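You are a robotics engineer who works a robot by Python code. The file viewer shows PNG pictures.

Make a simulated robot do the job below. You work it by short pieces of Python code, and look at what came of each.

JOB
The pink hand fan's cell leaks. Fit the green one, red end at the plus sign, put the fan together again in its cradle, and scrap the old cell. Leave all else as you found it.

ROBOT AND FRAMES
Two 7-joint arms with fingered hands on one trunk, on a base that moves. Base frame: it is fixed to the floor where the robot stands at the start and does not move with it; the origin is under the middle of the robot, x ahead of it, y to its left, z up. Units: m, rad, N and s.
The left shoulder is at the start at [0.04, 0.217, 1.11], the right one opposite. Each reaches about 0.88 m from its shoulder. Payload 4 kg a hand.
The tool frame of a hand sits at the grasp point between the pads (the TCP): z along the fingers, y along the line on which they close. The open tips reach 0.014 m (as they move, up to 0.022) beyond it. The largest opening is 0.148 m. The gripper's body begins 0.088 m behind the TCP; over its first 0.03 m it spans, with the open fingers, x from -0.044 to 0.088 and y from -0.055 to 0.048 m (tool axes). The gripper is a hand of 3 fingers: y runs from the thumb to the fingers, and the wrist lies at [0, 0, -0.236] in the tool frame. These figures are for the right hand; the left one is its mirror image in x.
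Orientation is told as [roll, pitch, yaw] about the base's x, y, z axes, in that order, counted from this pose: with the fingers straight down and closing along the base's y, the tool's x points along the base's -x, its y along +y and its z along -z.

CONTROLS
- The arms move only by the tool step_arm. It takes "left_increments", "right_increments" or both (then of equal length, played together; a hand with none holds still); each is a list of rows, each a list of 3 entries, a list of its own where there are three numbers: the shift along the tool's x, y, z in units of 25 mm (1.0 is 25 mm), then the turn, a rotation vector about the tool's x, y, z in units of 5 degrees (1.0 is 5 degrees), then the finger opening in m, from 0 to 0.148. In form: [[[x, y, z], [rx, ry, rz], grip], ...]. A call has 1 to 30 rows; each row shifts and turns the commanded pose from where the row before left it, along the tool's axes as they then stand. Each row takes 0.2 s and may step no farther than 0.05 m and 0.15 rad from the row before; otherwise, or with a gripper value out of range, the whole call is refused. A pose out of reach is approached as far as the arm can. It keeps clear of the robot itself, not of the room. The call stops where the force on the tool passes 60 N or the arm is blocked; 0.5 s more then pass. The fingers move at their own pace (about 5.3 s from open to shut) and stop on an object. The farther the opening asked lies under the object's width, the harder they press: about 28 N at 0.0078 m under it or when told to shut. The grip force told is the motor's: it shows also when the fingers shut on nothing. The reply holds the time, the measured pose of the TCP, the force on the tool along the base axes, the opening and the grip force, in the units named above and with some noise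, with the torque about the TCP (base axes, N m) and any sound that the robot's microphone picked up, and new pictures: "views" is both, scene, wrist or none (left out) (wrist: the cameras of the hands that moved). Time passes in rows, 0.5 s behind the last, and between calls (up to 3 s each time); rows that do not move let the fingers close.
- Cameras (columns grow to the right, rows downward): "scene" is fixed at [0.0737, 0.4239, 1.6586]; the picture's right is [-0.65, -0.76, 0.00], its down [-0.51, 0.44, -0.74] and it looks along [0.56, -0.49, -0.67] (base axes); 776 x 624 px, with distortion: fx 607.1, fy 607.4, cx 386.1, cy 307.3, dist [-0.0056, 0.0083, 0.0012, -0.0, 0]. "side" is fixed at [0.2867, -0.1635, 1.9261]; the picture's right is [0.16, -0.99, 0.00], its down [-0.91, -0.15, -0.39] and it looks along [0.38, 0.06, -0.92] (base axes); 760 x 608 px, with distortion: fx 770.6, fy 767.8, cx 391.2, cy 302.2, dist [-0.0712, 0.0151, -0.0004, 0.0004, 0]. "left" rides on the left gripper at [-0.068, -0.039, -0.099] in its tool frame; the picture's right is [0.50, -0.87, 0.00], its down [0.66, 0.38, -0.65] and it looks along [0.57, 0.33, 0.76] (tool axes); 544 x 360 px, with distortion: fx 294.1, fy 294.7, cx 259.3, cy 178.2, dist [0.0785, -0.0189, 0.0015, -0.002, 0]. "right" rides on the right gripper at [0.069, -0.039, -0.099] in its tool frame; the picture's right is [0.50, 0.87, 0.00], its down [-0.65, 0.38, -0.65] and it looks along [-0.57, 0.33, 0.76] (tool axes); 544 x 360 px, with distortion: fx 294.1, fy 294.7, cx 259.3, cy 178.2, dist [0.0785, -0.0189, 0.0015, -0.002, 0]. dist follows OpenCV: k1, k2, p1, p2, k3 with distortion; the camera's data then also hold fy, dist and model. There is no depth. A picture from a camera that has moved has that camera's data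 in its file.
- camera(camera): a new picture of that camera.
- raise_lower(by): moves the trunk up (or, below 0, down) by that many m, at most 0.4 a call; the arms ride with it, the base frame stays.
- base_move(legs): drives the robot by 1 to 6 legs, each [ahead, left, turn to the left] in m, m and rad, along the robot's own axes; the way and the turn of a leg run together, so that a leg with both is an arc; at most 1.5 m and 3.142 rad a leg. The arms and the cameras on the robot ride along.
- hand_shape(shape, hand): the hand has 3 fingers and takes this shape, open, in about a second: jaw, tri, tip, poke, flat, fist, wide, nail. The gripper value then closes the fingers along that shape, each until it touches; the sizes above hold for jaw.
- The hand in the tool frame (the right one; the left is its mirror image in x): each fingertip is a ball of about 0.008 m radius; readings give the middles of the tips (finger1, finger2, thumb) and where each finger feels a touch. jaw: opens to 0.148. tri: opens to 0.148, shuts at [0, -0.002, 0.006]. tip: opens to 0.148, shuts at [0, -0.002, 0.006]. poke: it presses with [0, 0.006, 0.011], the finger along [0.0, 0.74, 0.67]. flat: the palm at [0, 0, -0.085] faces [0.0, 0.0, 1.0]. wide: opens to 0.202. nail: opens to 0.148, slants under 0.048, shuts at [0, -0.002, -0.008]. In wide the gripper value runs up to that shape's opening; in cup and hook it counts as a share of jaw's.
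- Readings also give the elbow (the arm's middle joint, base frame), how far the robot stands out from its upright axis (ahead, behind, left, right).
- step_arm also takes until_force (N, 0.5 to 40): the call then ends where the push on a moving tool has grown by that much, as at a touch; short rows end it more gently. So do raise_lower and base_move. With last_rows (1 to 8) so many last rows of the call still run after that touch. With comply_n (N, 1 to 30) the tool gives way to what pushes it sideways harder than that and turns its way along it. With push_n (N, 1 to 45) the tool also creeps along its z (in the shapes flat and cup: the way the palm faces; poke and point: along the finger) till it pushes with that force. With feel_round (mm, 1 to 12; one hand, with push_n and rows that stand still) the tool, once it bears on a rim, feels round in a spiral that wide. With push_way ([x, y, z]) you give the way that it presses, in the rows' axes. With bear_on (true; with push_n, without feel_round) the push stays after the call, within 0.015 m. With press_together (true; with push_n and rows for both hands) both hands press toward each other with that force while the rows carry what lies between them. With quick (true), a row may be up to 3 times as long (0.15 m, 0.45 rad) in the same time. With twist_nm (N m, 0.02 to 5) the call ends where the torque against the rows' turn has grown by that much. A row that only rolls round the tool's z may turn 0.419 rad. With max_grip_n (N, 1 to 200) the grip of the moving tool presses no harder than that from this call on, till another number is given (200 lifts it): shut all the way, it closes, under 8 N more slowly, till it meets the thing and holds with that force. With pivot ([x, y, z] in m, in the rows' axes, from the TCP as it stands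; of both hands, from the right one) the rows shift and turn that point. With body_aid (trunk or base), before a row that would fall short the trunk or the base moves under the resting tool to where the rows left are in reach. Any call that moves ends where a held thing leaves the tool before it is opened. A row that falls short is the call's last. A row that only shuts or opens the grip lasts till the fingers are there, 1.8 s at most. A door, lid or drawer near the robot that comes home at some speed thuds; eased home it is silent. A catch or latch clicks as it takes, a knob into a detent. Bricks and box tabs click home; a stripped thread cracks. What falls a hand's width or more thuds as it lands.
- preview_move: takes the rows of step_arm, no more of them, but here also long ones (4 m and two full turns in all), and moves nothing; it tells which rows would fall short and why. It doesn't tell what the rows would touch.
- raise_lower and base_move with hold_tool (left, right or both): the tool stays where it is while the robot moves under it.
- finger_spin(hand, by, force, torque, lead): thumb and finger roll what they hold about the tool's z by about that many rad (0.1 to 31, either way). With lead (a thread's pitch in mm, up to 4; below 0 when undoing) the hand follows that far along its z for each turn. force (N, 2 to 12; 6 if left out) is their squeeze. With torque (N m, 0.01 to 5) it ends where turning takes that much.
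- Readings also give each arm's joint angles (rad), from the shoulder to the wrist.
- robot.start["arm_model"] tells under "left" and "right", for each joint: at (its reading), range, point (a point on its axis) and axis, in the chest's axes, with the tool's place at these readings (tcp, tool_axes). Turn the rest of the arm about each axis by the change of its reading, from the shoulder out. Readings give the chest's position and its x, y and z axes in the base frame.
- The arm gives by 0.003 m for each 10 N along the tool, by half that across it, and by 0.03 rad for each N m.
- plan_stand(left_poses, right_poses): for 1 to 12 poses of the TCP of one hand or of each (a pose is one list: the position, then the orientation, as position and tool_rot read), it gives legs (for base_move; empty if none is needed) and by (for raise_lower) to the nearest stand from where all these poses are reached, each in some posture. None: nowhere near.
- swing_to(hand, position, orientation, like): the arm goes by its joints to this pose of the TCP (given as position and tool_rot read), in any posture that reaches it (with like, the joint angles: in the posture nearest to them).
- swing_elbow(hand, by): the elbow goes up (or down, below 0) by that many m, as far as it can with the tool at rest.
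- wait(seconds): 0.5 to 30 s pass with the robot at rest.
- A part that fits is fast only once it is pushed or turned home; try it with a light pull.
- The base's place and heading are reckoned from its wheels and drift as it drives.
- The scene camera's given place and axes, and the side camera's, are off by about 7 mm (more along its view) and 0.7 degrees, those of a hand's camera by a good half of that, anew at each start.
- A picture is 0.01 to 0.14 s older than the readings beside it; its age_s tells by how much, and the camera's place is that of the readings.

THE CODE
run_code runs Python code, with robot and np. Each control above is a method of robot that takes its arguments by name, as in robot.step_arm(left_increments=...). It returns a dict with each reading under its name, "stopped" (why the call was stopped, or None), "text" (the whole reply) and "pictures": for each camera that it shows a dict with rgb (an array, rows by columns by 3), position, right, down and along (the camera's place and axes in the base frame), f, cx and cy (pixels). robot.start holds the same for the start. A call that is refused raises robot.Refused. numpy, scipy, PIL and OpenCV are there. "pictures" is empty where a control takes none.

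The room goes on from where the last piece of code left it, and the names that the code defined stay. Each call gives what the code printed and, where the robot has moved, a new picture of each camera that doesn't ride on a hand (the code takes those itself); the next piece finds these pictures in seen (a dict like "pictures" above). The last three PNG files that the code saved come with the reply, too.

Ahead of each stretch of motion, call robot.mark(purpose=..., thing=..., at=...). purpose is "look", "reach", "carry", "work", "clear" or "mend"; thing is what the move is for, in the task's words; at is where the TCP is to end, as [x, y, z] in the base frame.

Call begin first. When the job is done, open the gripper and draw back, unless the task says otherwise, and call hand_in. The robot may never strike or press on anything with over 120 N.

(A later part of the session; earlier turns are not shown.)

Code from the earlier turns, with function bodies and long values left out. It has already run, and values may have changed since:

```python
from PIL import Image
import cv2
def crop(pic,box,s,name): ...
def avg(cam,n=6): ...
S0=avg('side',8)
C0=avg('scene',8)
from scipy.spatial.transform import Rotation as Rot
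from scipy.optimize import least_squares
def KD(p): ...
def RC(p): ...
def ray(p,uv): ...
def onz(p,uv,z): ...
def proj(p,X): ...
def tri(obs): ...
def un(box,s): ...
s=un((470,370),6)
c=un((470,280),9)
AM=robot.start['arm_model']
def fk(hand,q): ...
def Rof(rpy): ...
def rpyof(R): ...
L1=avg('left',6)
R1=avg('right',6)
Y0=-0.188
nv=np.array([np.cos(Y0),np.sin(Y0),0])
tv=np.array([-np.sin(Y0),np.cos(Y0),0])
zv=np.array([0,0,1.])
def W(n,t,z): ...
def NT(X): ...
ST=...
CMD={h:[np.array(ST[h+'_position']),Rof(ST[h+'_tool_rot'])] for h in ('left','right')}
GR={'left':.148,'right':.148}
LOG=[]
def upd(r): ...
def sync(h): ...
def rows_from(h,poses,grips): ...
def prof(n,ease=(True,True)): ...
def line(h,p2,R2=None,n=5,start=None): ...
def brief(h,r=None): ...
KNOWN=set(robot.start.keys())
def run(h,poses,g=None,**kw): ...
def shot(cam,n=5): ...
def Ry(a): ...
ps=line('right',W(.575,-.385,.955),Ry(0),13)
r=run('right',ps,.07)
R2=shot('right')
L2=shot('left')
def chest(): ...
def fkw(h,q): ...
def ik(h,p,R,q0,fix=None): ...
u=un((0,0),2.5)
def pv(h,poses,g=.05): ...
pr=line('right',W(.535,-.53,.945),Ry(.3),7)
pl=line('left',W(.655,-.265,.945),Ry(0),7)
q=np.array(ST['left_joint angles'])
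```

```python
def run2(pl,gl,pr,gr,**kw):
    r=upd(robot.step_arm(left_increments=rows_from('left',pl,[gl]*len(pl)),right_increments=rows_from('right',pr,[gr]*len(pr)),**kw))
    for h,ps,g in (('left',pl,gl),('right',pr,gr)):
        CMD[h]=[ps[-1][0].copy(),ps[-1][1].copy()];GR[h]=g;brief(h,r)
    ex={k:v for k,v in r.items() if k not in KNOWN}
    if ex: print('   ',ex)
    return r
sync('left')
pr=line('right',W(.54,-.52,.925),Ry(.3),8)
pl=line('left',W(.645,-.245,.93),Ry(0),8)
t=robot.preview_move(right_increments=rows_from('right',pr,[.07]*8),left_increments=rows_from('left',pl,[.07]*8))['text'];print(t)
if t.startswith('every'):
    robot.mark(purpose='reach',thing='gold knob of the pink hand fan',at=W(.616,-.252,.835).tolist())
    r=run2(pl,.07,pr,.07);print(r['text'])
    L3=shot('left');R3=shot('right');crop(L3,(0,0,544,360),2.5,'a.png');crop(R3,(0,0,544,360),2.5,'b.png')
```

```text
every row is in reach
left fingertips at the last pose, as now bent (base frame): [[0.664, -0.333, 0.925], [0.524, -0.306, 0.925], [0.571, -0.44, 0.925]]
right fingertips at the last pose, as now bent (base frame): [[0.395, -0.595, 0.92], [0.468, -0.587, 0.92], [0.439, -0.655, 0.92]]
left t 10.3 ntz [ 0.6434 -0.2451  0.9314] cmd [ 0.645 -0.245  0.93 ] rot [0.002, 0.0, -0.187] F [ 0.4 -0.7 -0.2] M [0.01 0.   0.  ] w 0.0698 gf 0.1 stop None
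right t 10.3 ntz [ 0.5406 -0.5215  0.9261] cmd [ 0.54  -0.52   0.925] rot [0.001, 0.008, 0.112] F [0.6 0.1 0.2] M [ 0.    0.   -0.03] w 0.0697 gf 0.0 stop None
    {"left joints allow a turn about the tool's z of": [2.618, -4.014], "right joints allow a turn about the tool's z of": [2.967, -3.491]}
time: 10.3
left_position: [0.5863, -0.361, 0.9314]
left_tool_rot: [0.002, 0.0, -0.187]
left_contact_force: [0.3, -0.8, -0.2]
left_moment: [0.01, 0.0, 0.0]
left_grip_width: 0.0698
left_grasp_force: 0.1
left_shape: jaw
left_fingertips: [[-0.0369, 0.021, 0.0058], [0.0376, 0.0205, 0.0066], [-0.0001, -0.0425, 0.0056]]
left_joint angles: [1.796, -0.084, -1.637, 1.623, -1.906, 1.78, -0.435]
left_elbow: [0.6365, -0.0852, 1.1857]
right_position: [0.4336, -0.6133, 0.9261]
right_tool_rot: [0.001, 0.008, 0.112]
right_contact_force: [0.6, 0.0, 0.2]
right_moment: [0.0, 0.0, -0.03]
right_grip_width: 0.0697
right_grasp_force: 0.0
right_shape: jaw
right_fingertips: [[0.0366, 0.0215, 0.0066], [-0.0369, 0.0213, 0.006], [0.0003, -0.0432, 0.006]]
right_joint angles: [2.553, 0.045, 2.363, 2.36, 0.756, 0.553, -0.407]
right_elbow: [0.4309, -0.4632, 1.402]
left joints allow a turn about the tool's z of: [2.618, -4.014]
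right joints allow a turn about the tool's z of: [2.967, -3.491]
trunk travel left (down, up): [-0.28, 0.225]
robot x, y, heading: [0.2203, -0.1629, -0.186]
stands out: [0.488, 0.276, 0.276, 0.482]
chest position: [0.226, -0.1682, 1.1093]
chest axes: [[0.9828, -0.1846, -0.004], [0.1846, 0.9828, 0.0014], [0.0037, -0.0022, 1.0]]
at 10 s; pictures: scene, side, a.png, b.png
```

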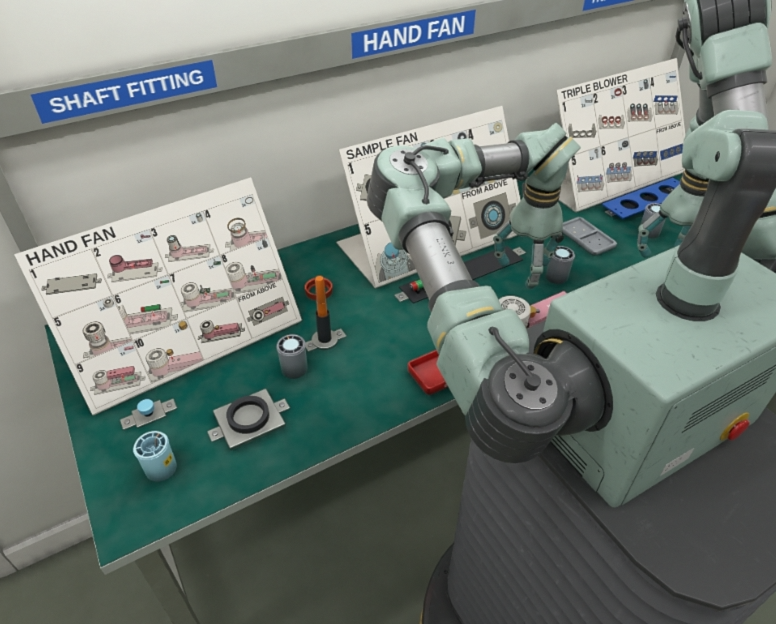

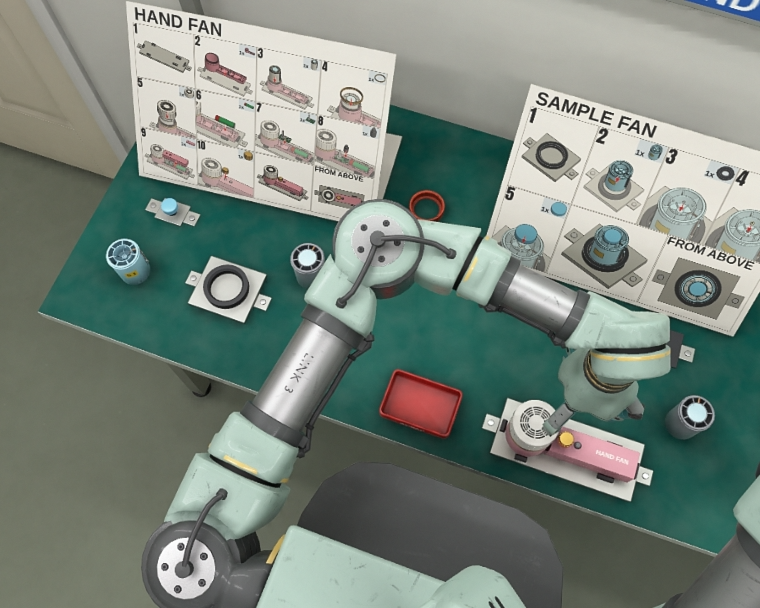

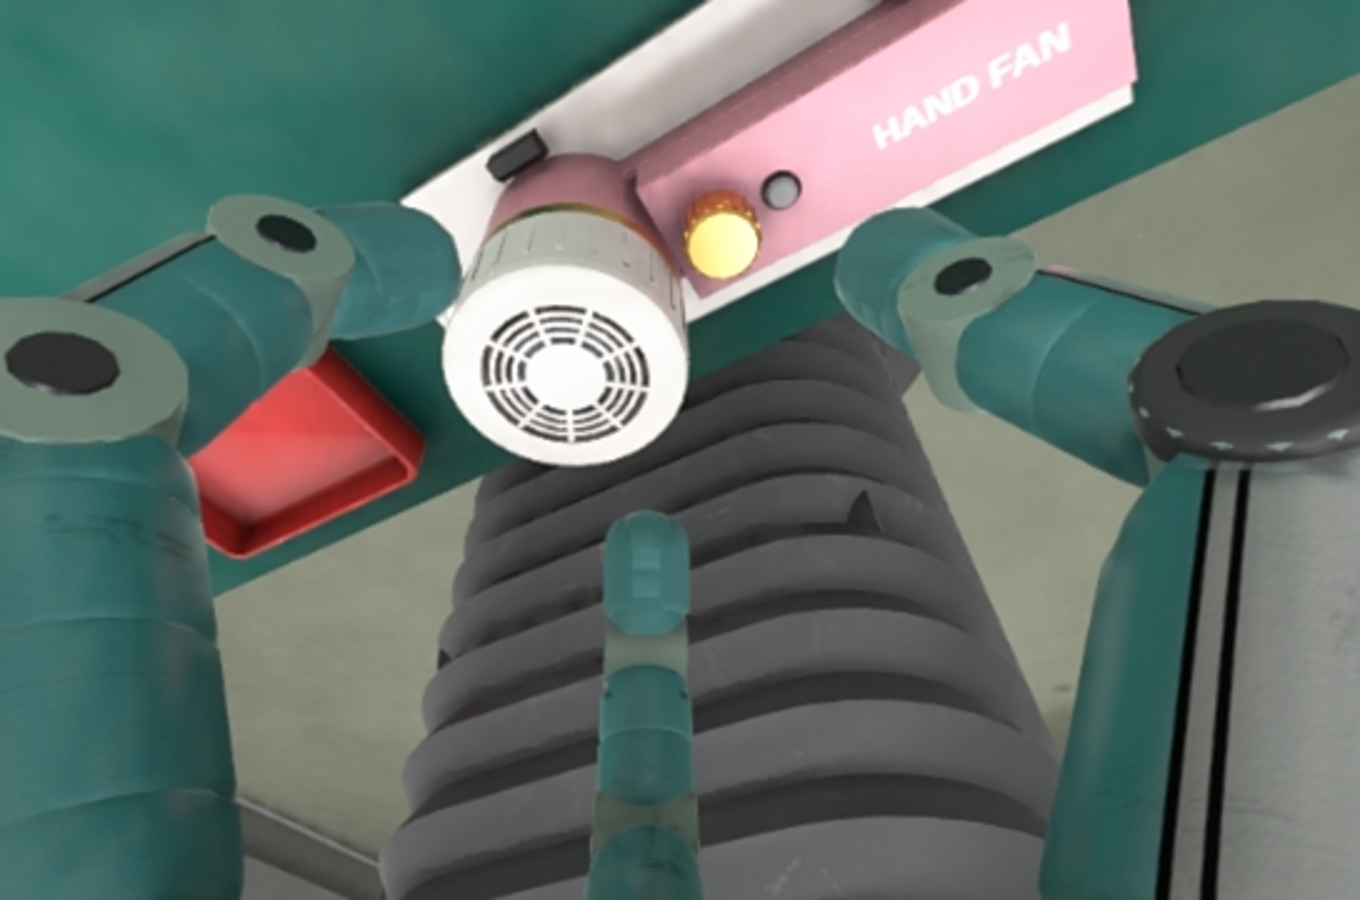

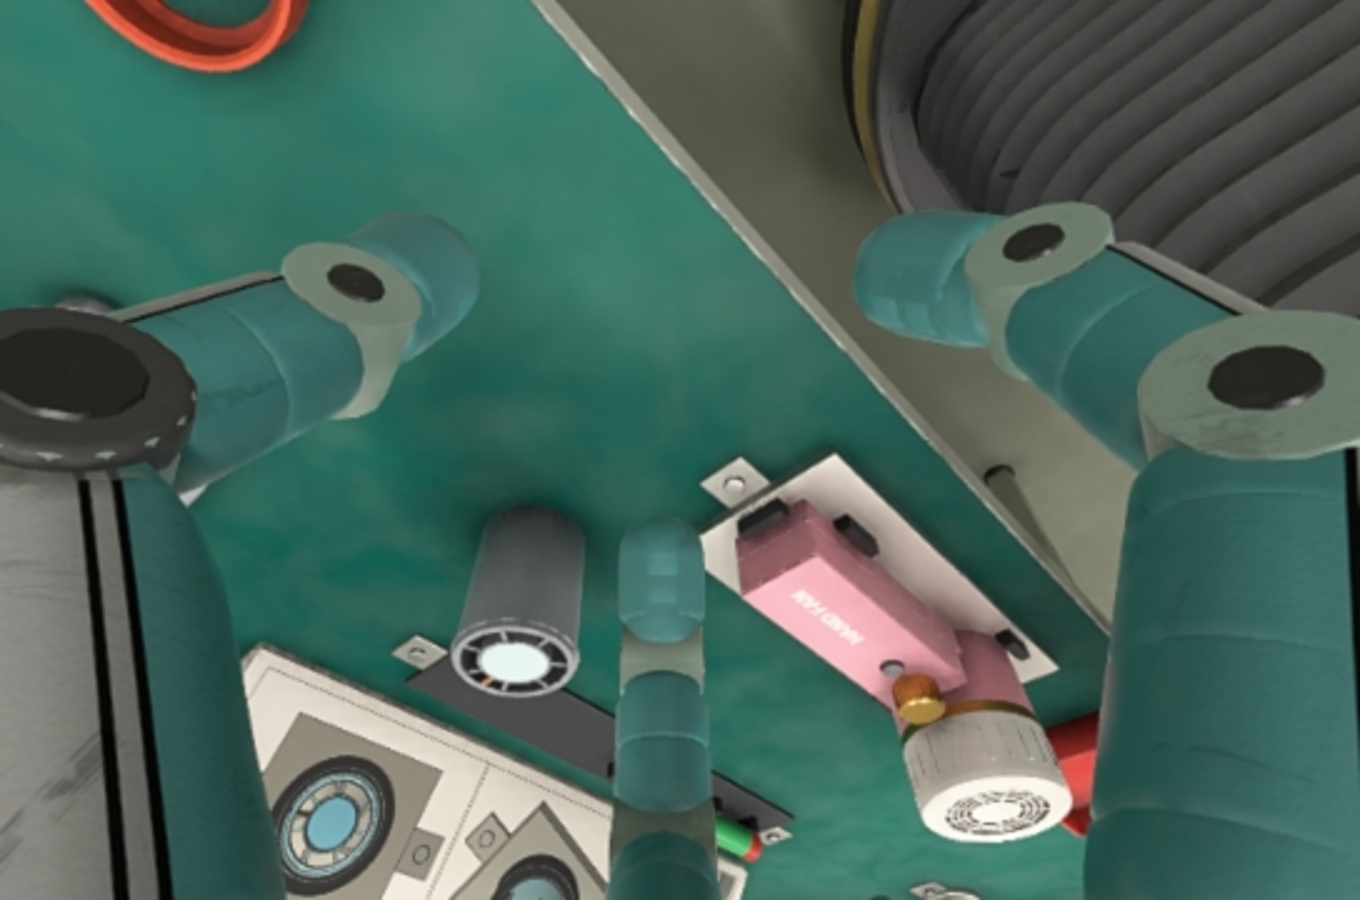

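```python
def toolcam(p):
    h=p['cam'];R=Rof(p['st'][h+'_tool_rot']);t=np.array(p['st'][h+'_position'])
    return R.T@(p['position']-t), RC(p)@R
for p in (L1,L2,L3,R1,R2,R3): a,b=toolcam(p);print(a,b[2],b[0])
NOM={}
for h,ps in (('left',(L1,L2,L3)),('right',(R1,R2,R3))):
    NOM[h]=(np.mean([toolcam(p)[0] for p in ps],0),Rot.from_matrix([toolcam(p)[1] for p in ps]).mean().as_matrix())
def mk(p,pos,Rc):
    q=dict(p);q['position']=pos;q['right'],q['down'],q['along']=Rc;return q
def overlay(p,curves,box,s,name,col=(255,255,0)):
    im=np.array(Image.fromarray(p['rgb']).crop(box).resize((int((box[2]-box[0])*s),int((box[3]-box[1])*s)),Image.BICUBIC))
    for c_ in curves:
        uv=(proj(p,c_)+.5-np.array(box[:2]))*s
        if len(uv)==1: cv2.drawMarker(im,tuple(int(v) for v in uv[0]),col,cv2.MARKER_CROSS,12,1)
        else: cv2.polylines(im,[np.clip(uv*16,-1e6,1e6).astype(np.int32)],False,col,1,cv2.LINE_AA,4)
    Image.fromarray(im).save(name)
def circ(c,r,nrm=(0,0,1),n=48):
    nrm=np.array(nrm,float);nrm/=np.linalg.norm(nrm);a=np.cross(nrm,[0,1,0.01]);a/=np.linalg.norm(a);b=np.cross(nrm,a);th=np.linspace(0,2*np.pi,n)
    return np.array(c)+r*(np.outer(np.cos(th),a)+np.outer(np.sin(th),b))
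for p,nm in ((L2,'a.png'),(L3,'b.png')):
    q=mk(p,*NOM['left']);tips=np.array(p['st']['left_fingertips'])
    q['rgb']=np.clip(p['rgb']*1.5,0,255).astype(np.uint8)
    overlay(q,[circ(t,.008,t-q['position']) for t in tips]+[[t] for t in tips],(0,0,544,360) if p is L2 else (90,60,430,290),2.5 if p is L2 else 4,nm)
S3=shot('side');C3=shot('scene');crop(C3,(480,170,590,300),8,'c.png')
```

```text
[-0.0689 -0.0385 -0.1003] [0.5673 0.327  0.7558] [ 0.4985 -0.8669  0.0009]
[-0.0682 -0.0384 -0.0982] [0.5672 0.3263 0.7562] [ 0.5    -0.866  -0.0014]
[-0.0679 -0.0381 -0.0969] [0.5683 0.3259 0.7555] [ 0.4985 -0.8669 -0.001 ]
[ 0.0678 -0.0383 -0.0982] [-0.5671  0.327   0.756 ] [ 0.4989  0.8666 -0.0006]
[ 0.0683 -0.0393 -0.0996] [-0.5659  0.3255  0.7575] [0.4998 0.8662 0.0011]
[ 0.0691 -0.039  -0.0991] [-0.5687  0.3254  0.7554] [0.4981 0.8671 0.0014]
at 10 s; pictures: a.png, b.png, c.png
```

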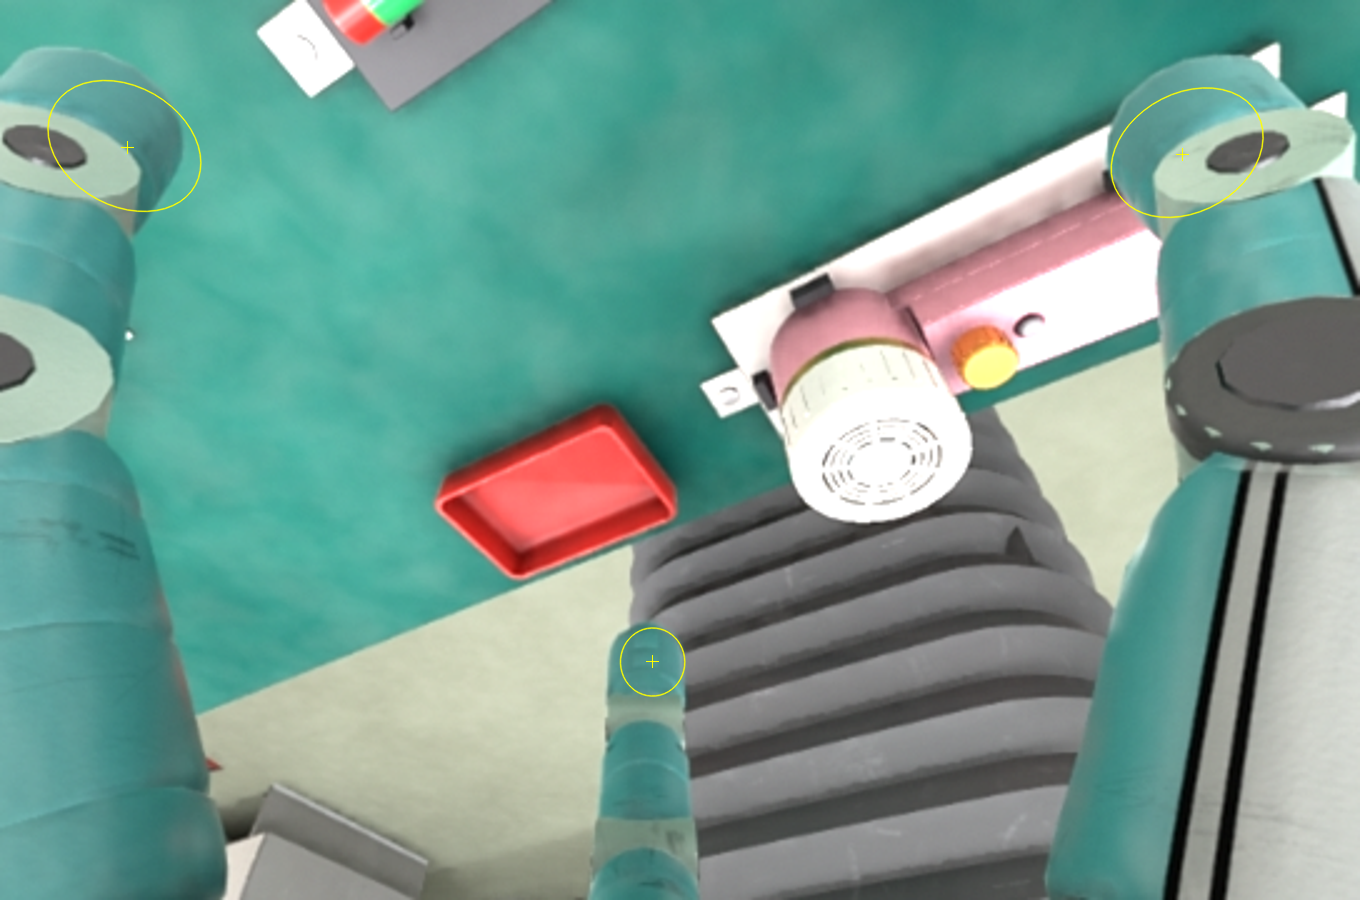

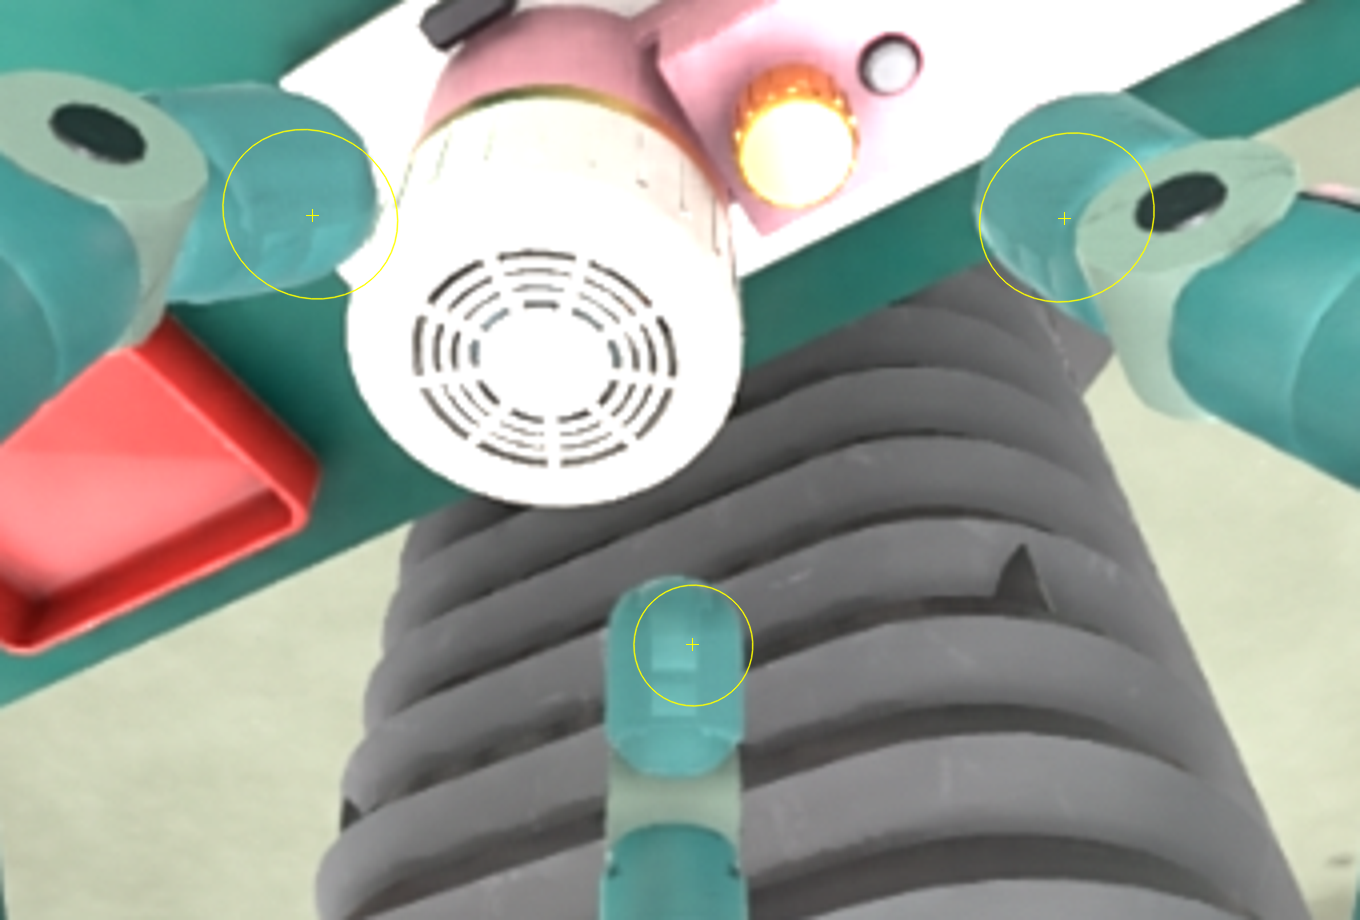

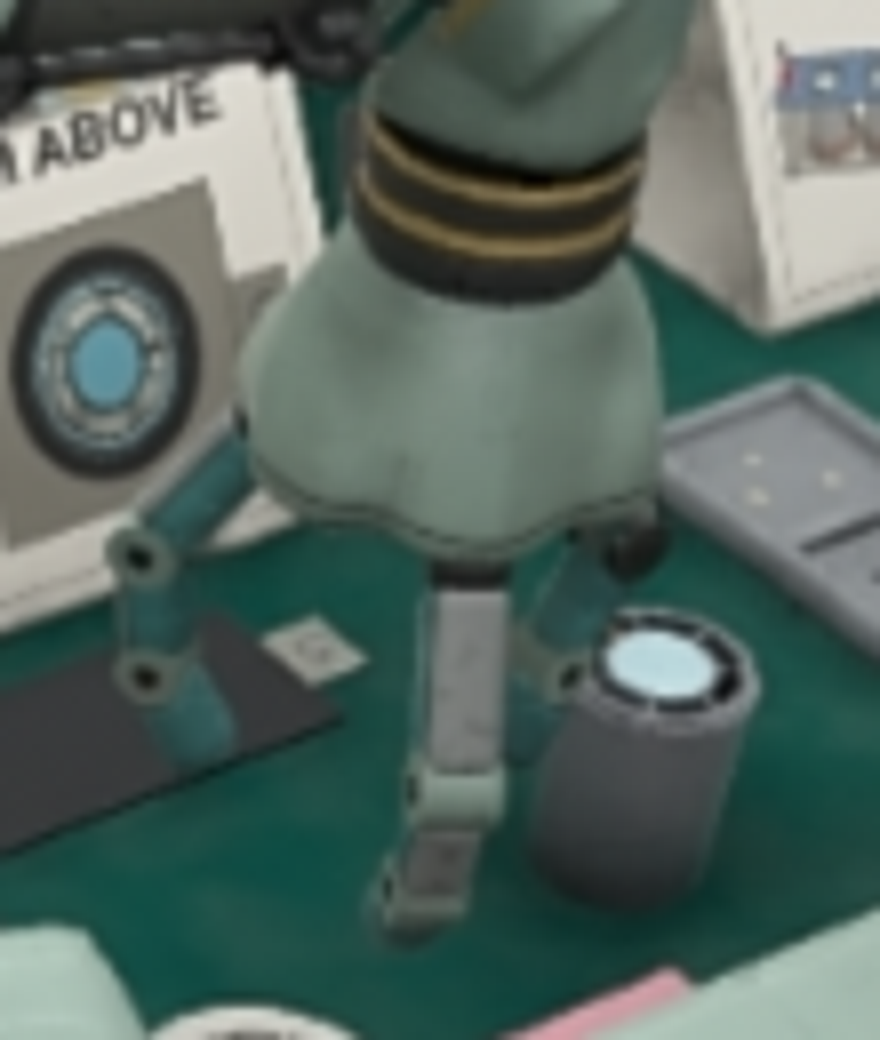

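```python
def nomcam(sg):
    al=np.array([sg*np.cos(np.pi/6)*.6547,.5*.6547,.7559]);al/=np.linalg.norm(al);ri=np.array([.5,-sg*np.cos(np.pi/6),0])
    return np.array([-sg*.0683,-.0393,-.099]),np.array([ri,np.cross(al,ri),al])
NOM={'left':nomcam(1),'right':nomcam(-1)}
def toolpose(p):
    t,Rc=NOM[p['cam']];R=RC(p).T@Rc;return p['position']-R@t,R
S0['cam']='side';C0['cam']='scene'
V={'L1':L1,'L2':L2,'L3':L3,'R1':R1,'R2':R2,'R3':R3,'S0':S0,'C0':C0}
OBS={}
def add(v,f,**k): OBS.setdefault(v,{}).update({a:f(*b) for a,b in k.items()})
add('L1',u,head=(881,465),knob=(987,369),button=(1029,329),plate_fr=(1277,47),plate_fl=(711,321),earL_f=(699,386),earL_n=(721,420),mat_nl=(392,112),matear_f=(256,35),matear_n=(310,99),earR_f=(1345,96))
add('L2',u,head=(883,462),knob=(989,366),button=(1031,326),plate_fr=(1278,44),plate_fl=(712,318),earL_f=(700,384),earL_n=(722,418),matear_f=(258,32),matear_n=(312,96),mat_nl=(394,108),earR_f=(1346,93))
add('L3',u,head=(566,374),knob=(721,245),button=(782,192),lid_nr=(1139,77),plate_nr=(1134,102),lid_nl=(700,297),lid_fl=(638,189),plate_fl=(400,202))
add('R2',u,plate_nr=(734,201),plate_fr=(622,372),earR_n=(639,240),earR_f=(612,283),lid_fr=(673,389),lid_nr=(729,314),lid_nl=(978,445),knob=(924,481),button=(879,445),head=(1042,577),motor=(451,499),mat_nl=(893,679),matearR_f=(407,560),matear_n=(899,703),board_r=(291,571))
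add('R3',u,plate_nr=(835,453),plate_nl=(1059,668),earR_n=(741,457),earR_f=(700,484),lid_fr=(741,592),lid_nr=(815,553),lid_nl=(965,681),knob=(922,708),button=(893,670),head=(995,808),motor=(514,662),matearR_n=(414,634),matearR_f=(392,652),board_r=(261,643),mat_nl=(795,818))
add('R1',u,plate_nr=(996,617),plate_fr=(897,686),earR_n=(927,627),earR_f=(902,645),lid_fr=(952,723),motor=(809,791),knob=(1106,777),button=(1078,750))
add('S0',s,plate_nl=(121,495),plate_nr=(966,788),plate_fl=(226,167),plate_fr=(1047,445),earL_f=(101,263),earL_n=(74,348),earR_f=(1100,604),earR_n=(1079,694),head=(399,316),knob=(580,409),button=(647,451),lid_fr=(1018,494),lid_nr=(978,653),lid_nl=(483,478))
add('S0',h,mat_nl=(115,288),matear_f=(85,157),matear_n=(64,218),matearR_f=(1126,493),matearR_n=(1112,562))
add('C0',c,plate_nl=(303,711),plate_nr=(1047,357),plate_fl=(54,450),earL_f=(62,592),earL_n=(124,662),earR_n=(1016,259),head=(388,245),lid_fr=(843,96),lid_nr=(966,203),button=(610,274))
add('C0',un((440,190),4.5),motor=(549,283),matearR_f=(357,256),matearR_n=(386,279))
CAL={k:np.zeros(6) for k in ('left','right','side','scene')}
def cal(p,C=None,dv=None):
    C=(C or CAL)[p['cam']];Rc=RC(p);pos=p['position']+Rc.T@C[:3];R2=Rot.from_rotvec(C[3:]).as_matrix()@Rc
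    if dv is not None: pos=pos+dv[:3];R2=Rot.from_rotvec(dv[3:]).as_matrix()@R2
    return mk(p,pos,R2)
# finger features: caps of the two near fingers (mirror pair), far finger's midline
FCAP={'left':[(u(45,146),u(1248,152)),(u(286,233),u(963,276))],'right':[(u(1268,159),u(70,157)),(u(1033,242),u(356,283))]}
FMID={'left':[u(646,660),u(645,880),u(647,570),u(645,880)],'right':[u(661,660),u(663,880),u(662,570),u(663,880)]}
def tcam(hd,C=None): return cal(mk(L1 if hd=='left' else R1,*NOM[hd]),C)
EXTRA=[]
def BA(verbose=True):
    global CAL,PT,DV
    names=sorted({k for v in OBS.values() for k in v});names=[k for k in names if sum(k in v for v in OBS.values())>1]
    hv=[v for v in OBS if V[v]['cam'] in NOM];cams=list(CAL)
    X0=np.array([tri([(cal(V[v]),o[k]) for v,o in OBS.items() if k in o])[0] for k in names])
    def unp(x):
        C={k:x[6*i:6*i+6] for i,k in enumerate(cams)};D={k:x[24+6*i:30+6*i] for i,k in enumerate(hv)}
        return C,D,dict(zip(names,x[24+6*len(hv):].reshape(-1,3)))
    def f(x,show=False):
        C,D,X=unp(x);e=[]
        for v,o in OBS.items():
            ks=[k for k in o if k in X];d=proj(cal(V[v],C,D.get(v)),[X[k] for k in ks])-[o[k] for k in ks];e.append(d.ravel()/.4)
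            if show: print(v,'rms',d.std().round(2),[(k,a.round(1)) for k,a in zip(ks,d) if np.abs(a).max()>.9])
        for k in cams: e.append(C[k]/(np.r_[[.003]*3,[.005]*3] if k in NOM else np.r_[[.012]*3,[.015]*3]))
        for k in hv: e.append(D[k]/np.r_[[.0003]*3,[.001]*3])
        for g in (['plate_nl','plate_nr','plate_fl','plate_fr'],['lid_nl','lid_nr','lid_fr'],['earL_f','earL_n','earR_f','earR_n','matear_f','matear_n','matearR_f','matearR_n']):
            z=np.array([X[k][2] for k in g]);e.append((z-z.mean())/.0004)
        for hd,sg in (('left',1),('right',-1)):
            q=tcam(hd,C);m=NOM[hd][1][0];M=np.eye(3)-2*np.outer(m,m)
            for a,b in FCAP[hd]:
                o1,d1=ray(q,a);o1=M@o1;d1=M@d1;o2,d2=ray(q,b);x_=-sg*.0098
                e.append(((o1+d1*(x_-o1[0])/d1[0])-(o2+d2*(x_-o2[0])/d2[0]))[1:]/.0006)
            for a in FMID[hd]:
                o1,d1=ray(q,a);e.append([(o1+d1*.16)@m/.0003])
        for g in EXTRA: e.append(g(C,D,X))
        return np.concatenate(e)
    x0=np.r_[np.concatenate([CAL[k] for k in cams]),np.zeros(6*len(hv)),X0.ravel()]
    so=least_squares(f,x0,loss='soft_l1',f_scale=2,x_scale=.001,max_nfev=25)
    CAL,DV,PT=unp(so.x);sd=np.sqrt(np.diag(np.linalg.inv(so.jac.T@so.jac)))
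    if verbose:
        f(so.x,True)
        for i,k in enumerate(cams): print(k,CAL[k],sd[6*i:6*i+6])
        for k in hv: print(k,DV[k])
        for k in names: print(k,NT(PT[k]))
BA()
for hd,sg in (('left',1),('right',-1)):
    q=tcam(hd);print(q['position'])
    for a,b in FCAP[hd]: o2,d2=ray(q,b);print(o2+d2*(-sg*.0098-o2[0])/d2[0])
```

```text
Traceback (most recent call last):
  File "code13", line 19, in <module>
    add('S0',h,mat_nl=(115,288),matear_f=(85,157),matear_n=(64,218),matearR_f=(1126,493),matearR_n=(1112,562))
    ~~~^^^^^^^^^^^^^^^^^^^^^^^^^^^^^^^^^^^^^^^^^^^^^^^^^^^^^^^^^^^^^^^^^^^^^^^^^^^^^^^^^^^^^^^^^^^^^^^^^^^^^^^
  File "code13", line 11, in add
    def add(v,f,**k): OBS.setdefault(v,{}).update({a:f(*b) for a,b in k.items()})
                                                     ~^^^^
TypeError: 'str' object is not callable
at 10 s; pictures: none, as the robot has not moved
```

```python
add('S0',un((470,250),5),mat_nl=(115,288),matear_f=(85,157),matear_n=(64,218),matearR_f=(1126,493),matearR_n=(1112,562))
add('C0',un((470,280),9),plate_nl=(303,711),plate_nr=(1047,357),plate_fl=(54,450),earL_f=(62,592),earL_n=(124,662),earR_n=(1016,259),head=(388,245),lid_fr=(843,96),lid_nr=(966,203),button=(610,274))
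add('C0',un((440,190),4.5),motor=(549,283),matearR_f=(357,256),matearR_n=(386,279))
U=un((0,0),2.5)
CAL={k:np.zeros(6) for k in ('left','right','side','scene')}
def cal(p,C=None,dv=None):
    C=(C or CAL)[p['cam']];Rc=RC(p);pos=p['position']+Rc.T@C[:3];R2=Rot.from_rotvec(C[3:]).as_matrix()@Rc
    if dv is not None: pos=pos+dv[:3];R2=Rot.from_rotvec(dv[3:]).as_matrix()@R2
    return mk(p,pos,R2)
FCAP={'left':[(U(45,146),U(1248,152)),(U(286,233),U(963,276))],'right':[(U(1268,159),U(70,157)),(U(1033,242),U(356,283))]}
FMID={'left':[U(646,660),U(645,880),U(647,570),U(645,880)],'right':[U(661,660),U(663,880),U(662,570),U(663,880)]}
def tcam(hd,C=None): return cal(mk(L1 if hd=='left' else R1,*NOM[hd]),C)
EXTRA=[]
def BA(verbose=True):
    global CAL,PT,DV
    names=sorted({k for v in OBS.values() for k in v});names=[k for k in names if sum(k in v for v in OBS.values())>1]
    hv=[v for v in OBS if V[v]['cam'] in NOM];cams=list(CAL)
    X0=np.array([tri([(cal(V[v]),o[k]) for v,o in OBS.items() if k in o])[0] for k in names])
    def unp(x):
        C={k:x[6*i:6*i+6] for i,k in enumerate(cams)};D={k:x[24+6*i:30+6*i] for i,k in enumerate(hv)}
        return C,D,dict(zip(names,x[24+6*len(hv):].reshape(-1,3)))
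    def f(x,show=False):
        C,D,X=unp(x);e=[]
        for v,o in OBS.items():
            ks=[k for k in o if k in X];d=proj(cal(V[v],C,D.get(v)),[X[k] for k in ks])-[o[k] for k in ks];e.append(d.ravel()/.4)
            if show: print(v,'rms',d.std().round(2),[(k,a.round(1)) for k,a in zip(ks,d) if np.abs(a).max()>.9])
        for k in cams: e.append(C[k]/(np.r_[[.003]*3,[.005]*3] if k in NOM else np.r_[[.012]*3,[.015]*3]))
        for k in hv: e.append(D[k]/np.r_[[.0003]*3,[.001]*3])
        for g in (['plate_nl','plate_nr','plate_fl','plate_fr'],['lid_nl','lid_nr','lid_fr'],['earL_f','earL_n','earR_f','earR_n','matear_f','matear_n','matearR_f','matearR_n']):
            z=np.array([X[k][2] for k in g]);e.append((z-z.mean())/.0004)
        for hd,sg in (('left',1),('right',-1)):
            q=tcam(hd,C);m=NOM[hd][1][0];M=np.eye(3)-2*np.outer(m,m)
            for a,b in FCAP[hd]:
                o1,d1=ray(q,a);o1=M@o1;d1=M@d1;o2,d2=ray(q,b);x_=-sg*.0098
                e.append(((o1+d1*(x_-o1[0])/d1[0])-(o2+d2*(x_-o2[0])/d2[0]))[1:]/.0006)
                if show: print(hd,o1+d1*(x_-o1[0])/d1[0],o2+d2*(x_-o2[0])/d2[0])
            for a in FMID[hd]:
                o1,d1=ray(q,a);e.append([(o1+d1*.16)@m/.0003])
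        for g in EXTRA: e.append(g(C,D,X))
        return np.concatenate(e)
    x0=np.r_[np.concatenate([CAL[k] for k in cams]),np.zeros(6*len(hv)),X0.ravel()]
    so=least_squares(f,x0,loss='soft_l1',f_scale=2,x_scale=.001,max_nfev=25)
    CAL,DV,PT=unp(so.x);sd=np.sqrt(np.diag(np.linalg.inv(so.jac.T@so.jac)))
    if verbose:
        f(so.x,True)
        for i,k in enumerate(cams): print(k,CAL[k],sd[6*i:6*i+6])
        for k in hv: print(k,DV[k])
        for k in names: print(k,NT(PT[k]))
BA()
for hd in NOM: print(tcam(hd)['position'])
```

```text
L1 rms 0.18 []
L2 rms 0.23 []
L3 rms 0.36 []
R2 rms 0.39 [('motor', array([-0. ,  1.2]))]
R3 rms 0.4 [('lid_fr', array([0. , 1.3]))]
R1 rms 0.39 [('knob', array([ 1.4, -0.2]))]
S0 rms 0.27 []
C0 rms 0.24 []
left [-0.0098 -0.0764 -0.0206] [-0.0098 -0.0768 -0.0203]
left [-0.0098 -0.055  -0.0163] [-0.0098 -0.0488 -0.0196]
right [ 0.0098 -0.0766 -0.019 ] [ 0.0098 -0.0771 -0.019 ]
right [ 0.0098 -0.0555 -0.015 ] [ 0.0098 -0.0487 -0.0184]
left [ 0.0004  0.0035  0.0017 -0.0034 -0.0005  0.006 ] [0.0004 0.0017 0.0019 0.0032 0.0026 0.0015]
right [-0.0022  0.0015  0.0022 -0.0008  0.0029 -0.0003] [0.0003 0.0018 0.0019 0.0021 0.002  0.0014]
side [ 0.     -0.0022  0.0005  0.0081  0.0085  0.0021] [0.0044 0.0048 0.0037 0.004  0.0038 0.0021]
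scene [-0.0058 -0.0012  0.0071  0.0165  0.0017  0.0042] [0.0048 0.0048 0.0054 0.0037 0.0041 0.0032]
L1 [ 0.0001  0.0001 -0.      0.      0.0004 -0.0003]
L2 [-0.     -0.0001 -0.     -0.     -0.0006  0.0006]
L3 [-0.     -0.      0.0001 -0.0001  0.0003 -0.0003]
R2 [-0.     -0.0001  0.0001  0.0005  0.0002 -0.0002]
R3 [ 0.0001  0.     -0.0001 -0.0004  0.0008  0.0002]
R1 [-0.0001  0.0001  0.     -0.0002 -0.0009  0.0004]
board_r [ 0.8871 -0.4673  0.7785]
button [ 0.6182 -0.2728  0.8235]
earL_f [ 0.6293 -0.1358  0.7817]
earL_n [ 0.6053 -0.1359  0.7819]
earR_f [ 0.6296 -0.3953  0.7818]
earR_n [ 0.6067 -0.3953  0.7819]
head [ 0.6176 -0.2037  0.8642]
knob [ 0.618  -0.253   0.8354]
lid_fr [ 0.6384 -0.3612  0.8208]
lid_nl [ 0.5989 -0.2372  0.8213]
lid_nr [ 0.5987 -0.3616  0.8209]
mat_nl [ 0.7982 -0.0924  0.781 ]
matearR_f [ 0.8409 -0.4143  0.7817]
matearR_n [ 0.8176 -0.4158  0.7816]
matear_f [ 0.8391 -0.0693  0.7818]
matear_n [ 0.8158 -0.0697  0.7817]
motor [ 0.7157 -0.4198  0.8466]
plate_fl [ 0.6619 -0.1582  0.7865]
plate_fr [ 0.6628 -0.3725  0.7869]
plate_nl [ 0.5727 -0.1581  0.7867]
plate_nr [ 0.5738 -0.373   0.7866]
[-0.0649 -0.0377 -0.1   ]
[ 0.065  -0.0399 -0.0984]
at 10 s; pictures: none, as the robot has not moved
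```

```python
FCAP={k:v[:1] for k,v in FCAP.items()};BA(False)
print(CAL['left'],NT(PT['knob']),NT(PT['head']),NT(PT['button']))
def pose_now(hd='left'):
    p=robot.camera(camera=hd)['pictures'][hd];p['cam']=hd;return toolpose(p)
def show_pose(p): a,R=toolpose(p);print('pose',NT(a),rpyof(R)-[0,0,Y0],'cmd',NT(CMD[p['cam']][0]))
show_pose(L3)
CMD['left']=list(toolpose(L3))
def ok(hd,poses):
    t=robot.preview_move(**{hd+'_increments':rows_from(hd,poses,[GR[hd]]*len(poses))})['text']
    if not t.startswith('every'): raise RuntimeError(t)
    return poses
r=run('left',ok('left',line('left',W(.618,-.2545,.884),Ry(0),6)),.030)
L4=shot('left');R4=shot('right');S4=shot('side');show_pose(L4);print(ST['left_fingertips'])
K=PT['knob'];H=PT['head']
overlay(cal(L4),[circ(K,.0095),circ(K-[0,0,.013],.0095),circ(H,.033),circ(PT['button'],.004)],(130,40,400,260),5,'a.png')
crop(L4,(0,0,544,360),2.5,'b.png')
crop(S4,(490,360,650,490),7,'c.png')
```

```text
[ 0.0004  0.0032  0.0015 -0.0031 -0.0005  0.0051] [ 0.6178 -0.2532  0.835 ] [ 0.6175 -0.2037  0.8639] [ 0.6181 -0.273   0.8232]
pose [ 0.6429 -0.244   0.9293] [0.0014 0.001  0.0027] cmd [ 0.645 -0.245  0.93 ]
left t 12.1 ntz [ 0.6188 -0.2548  0.8841] cmd [ 0.618  -0.2545  0.884 ] rot [0.002, 0.0, -0.186] F [-0.7 -0.1 -0.2] M [-0.01 -0.01  0.01] w 0.0295 gf 0.1 stop None
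    {"left joints allow a turn about the tool's z of": [2.618, -3.84]}
pose [ 0.6201 -0.2542  0.8836] [0.0009 0.0011 0.0004] cmd [ 0.618  -0.2545  0.884 ]
[[-0.0183, 0.0112, 0.0052], [0.0197, 0.0106, 0.0061], [-0.0004, -0.0233, 0.006]]
at 12 s; pictures: scene, side, a.png, b.png, c.png
```

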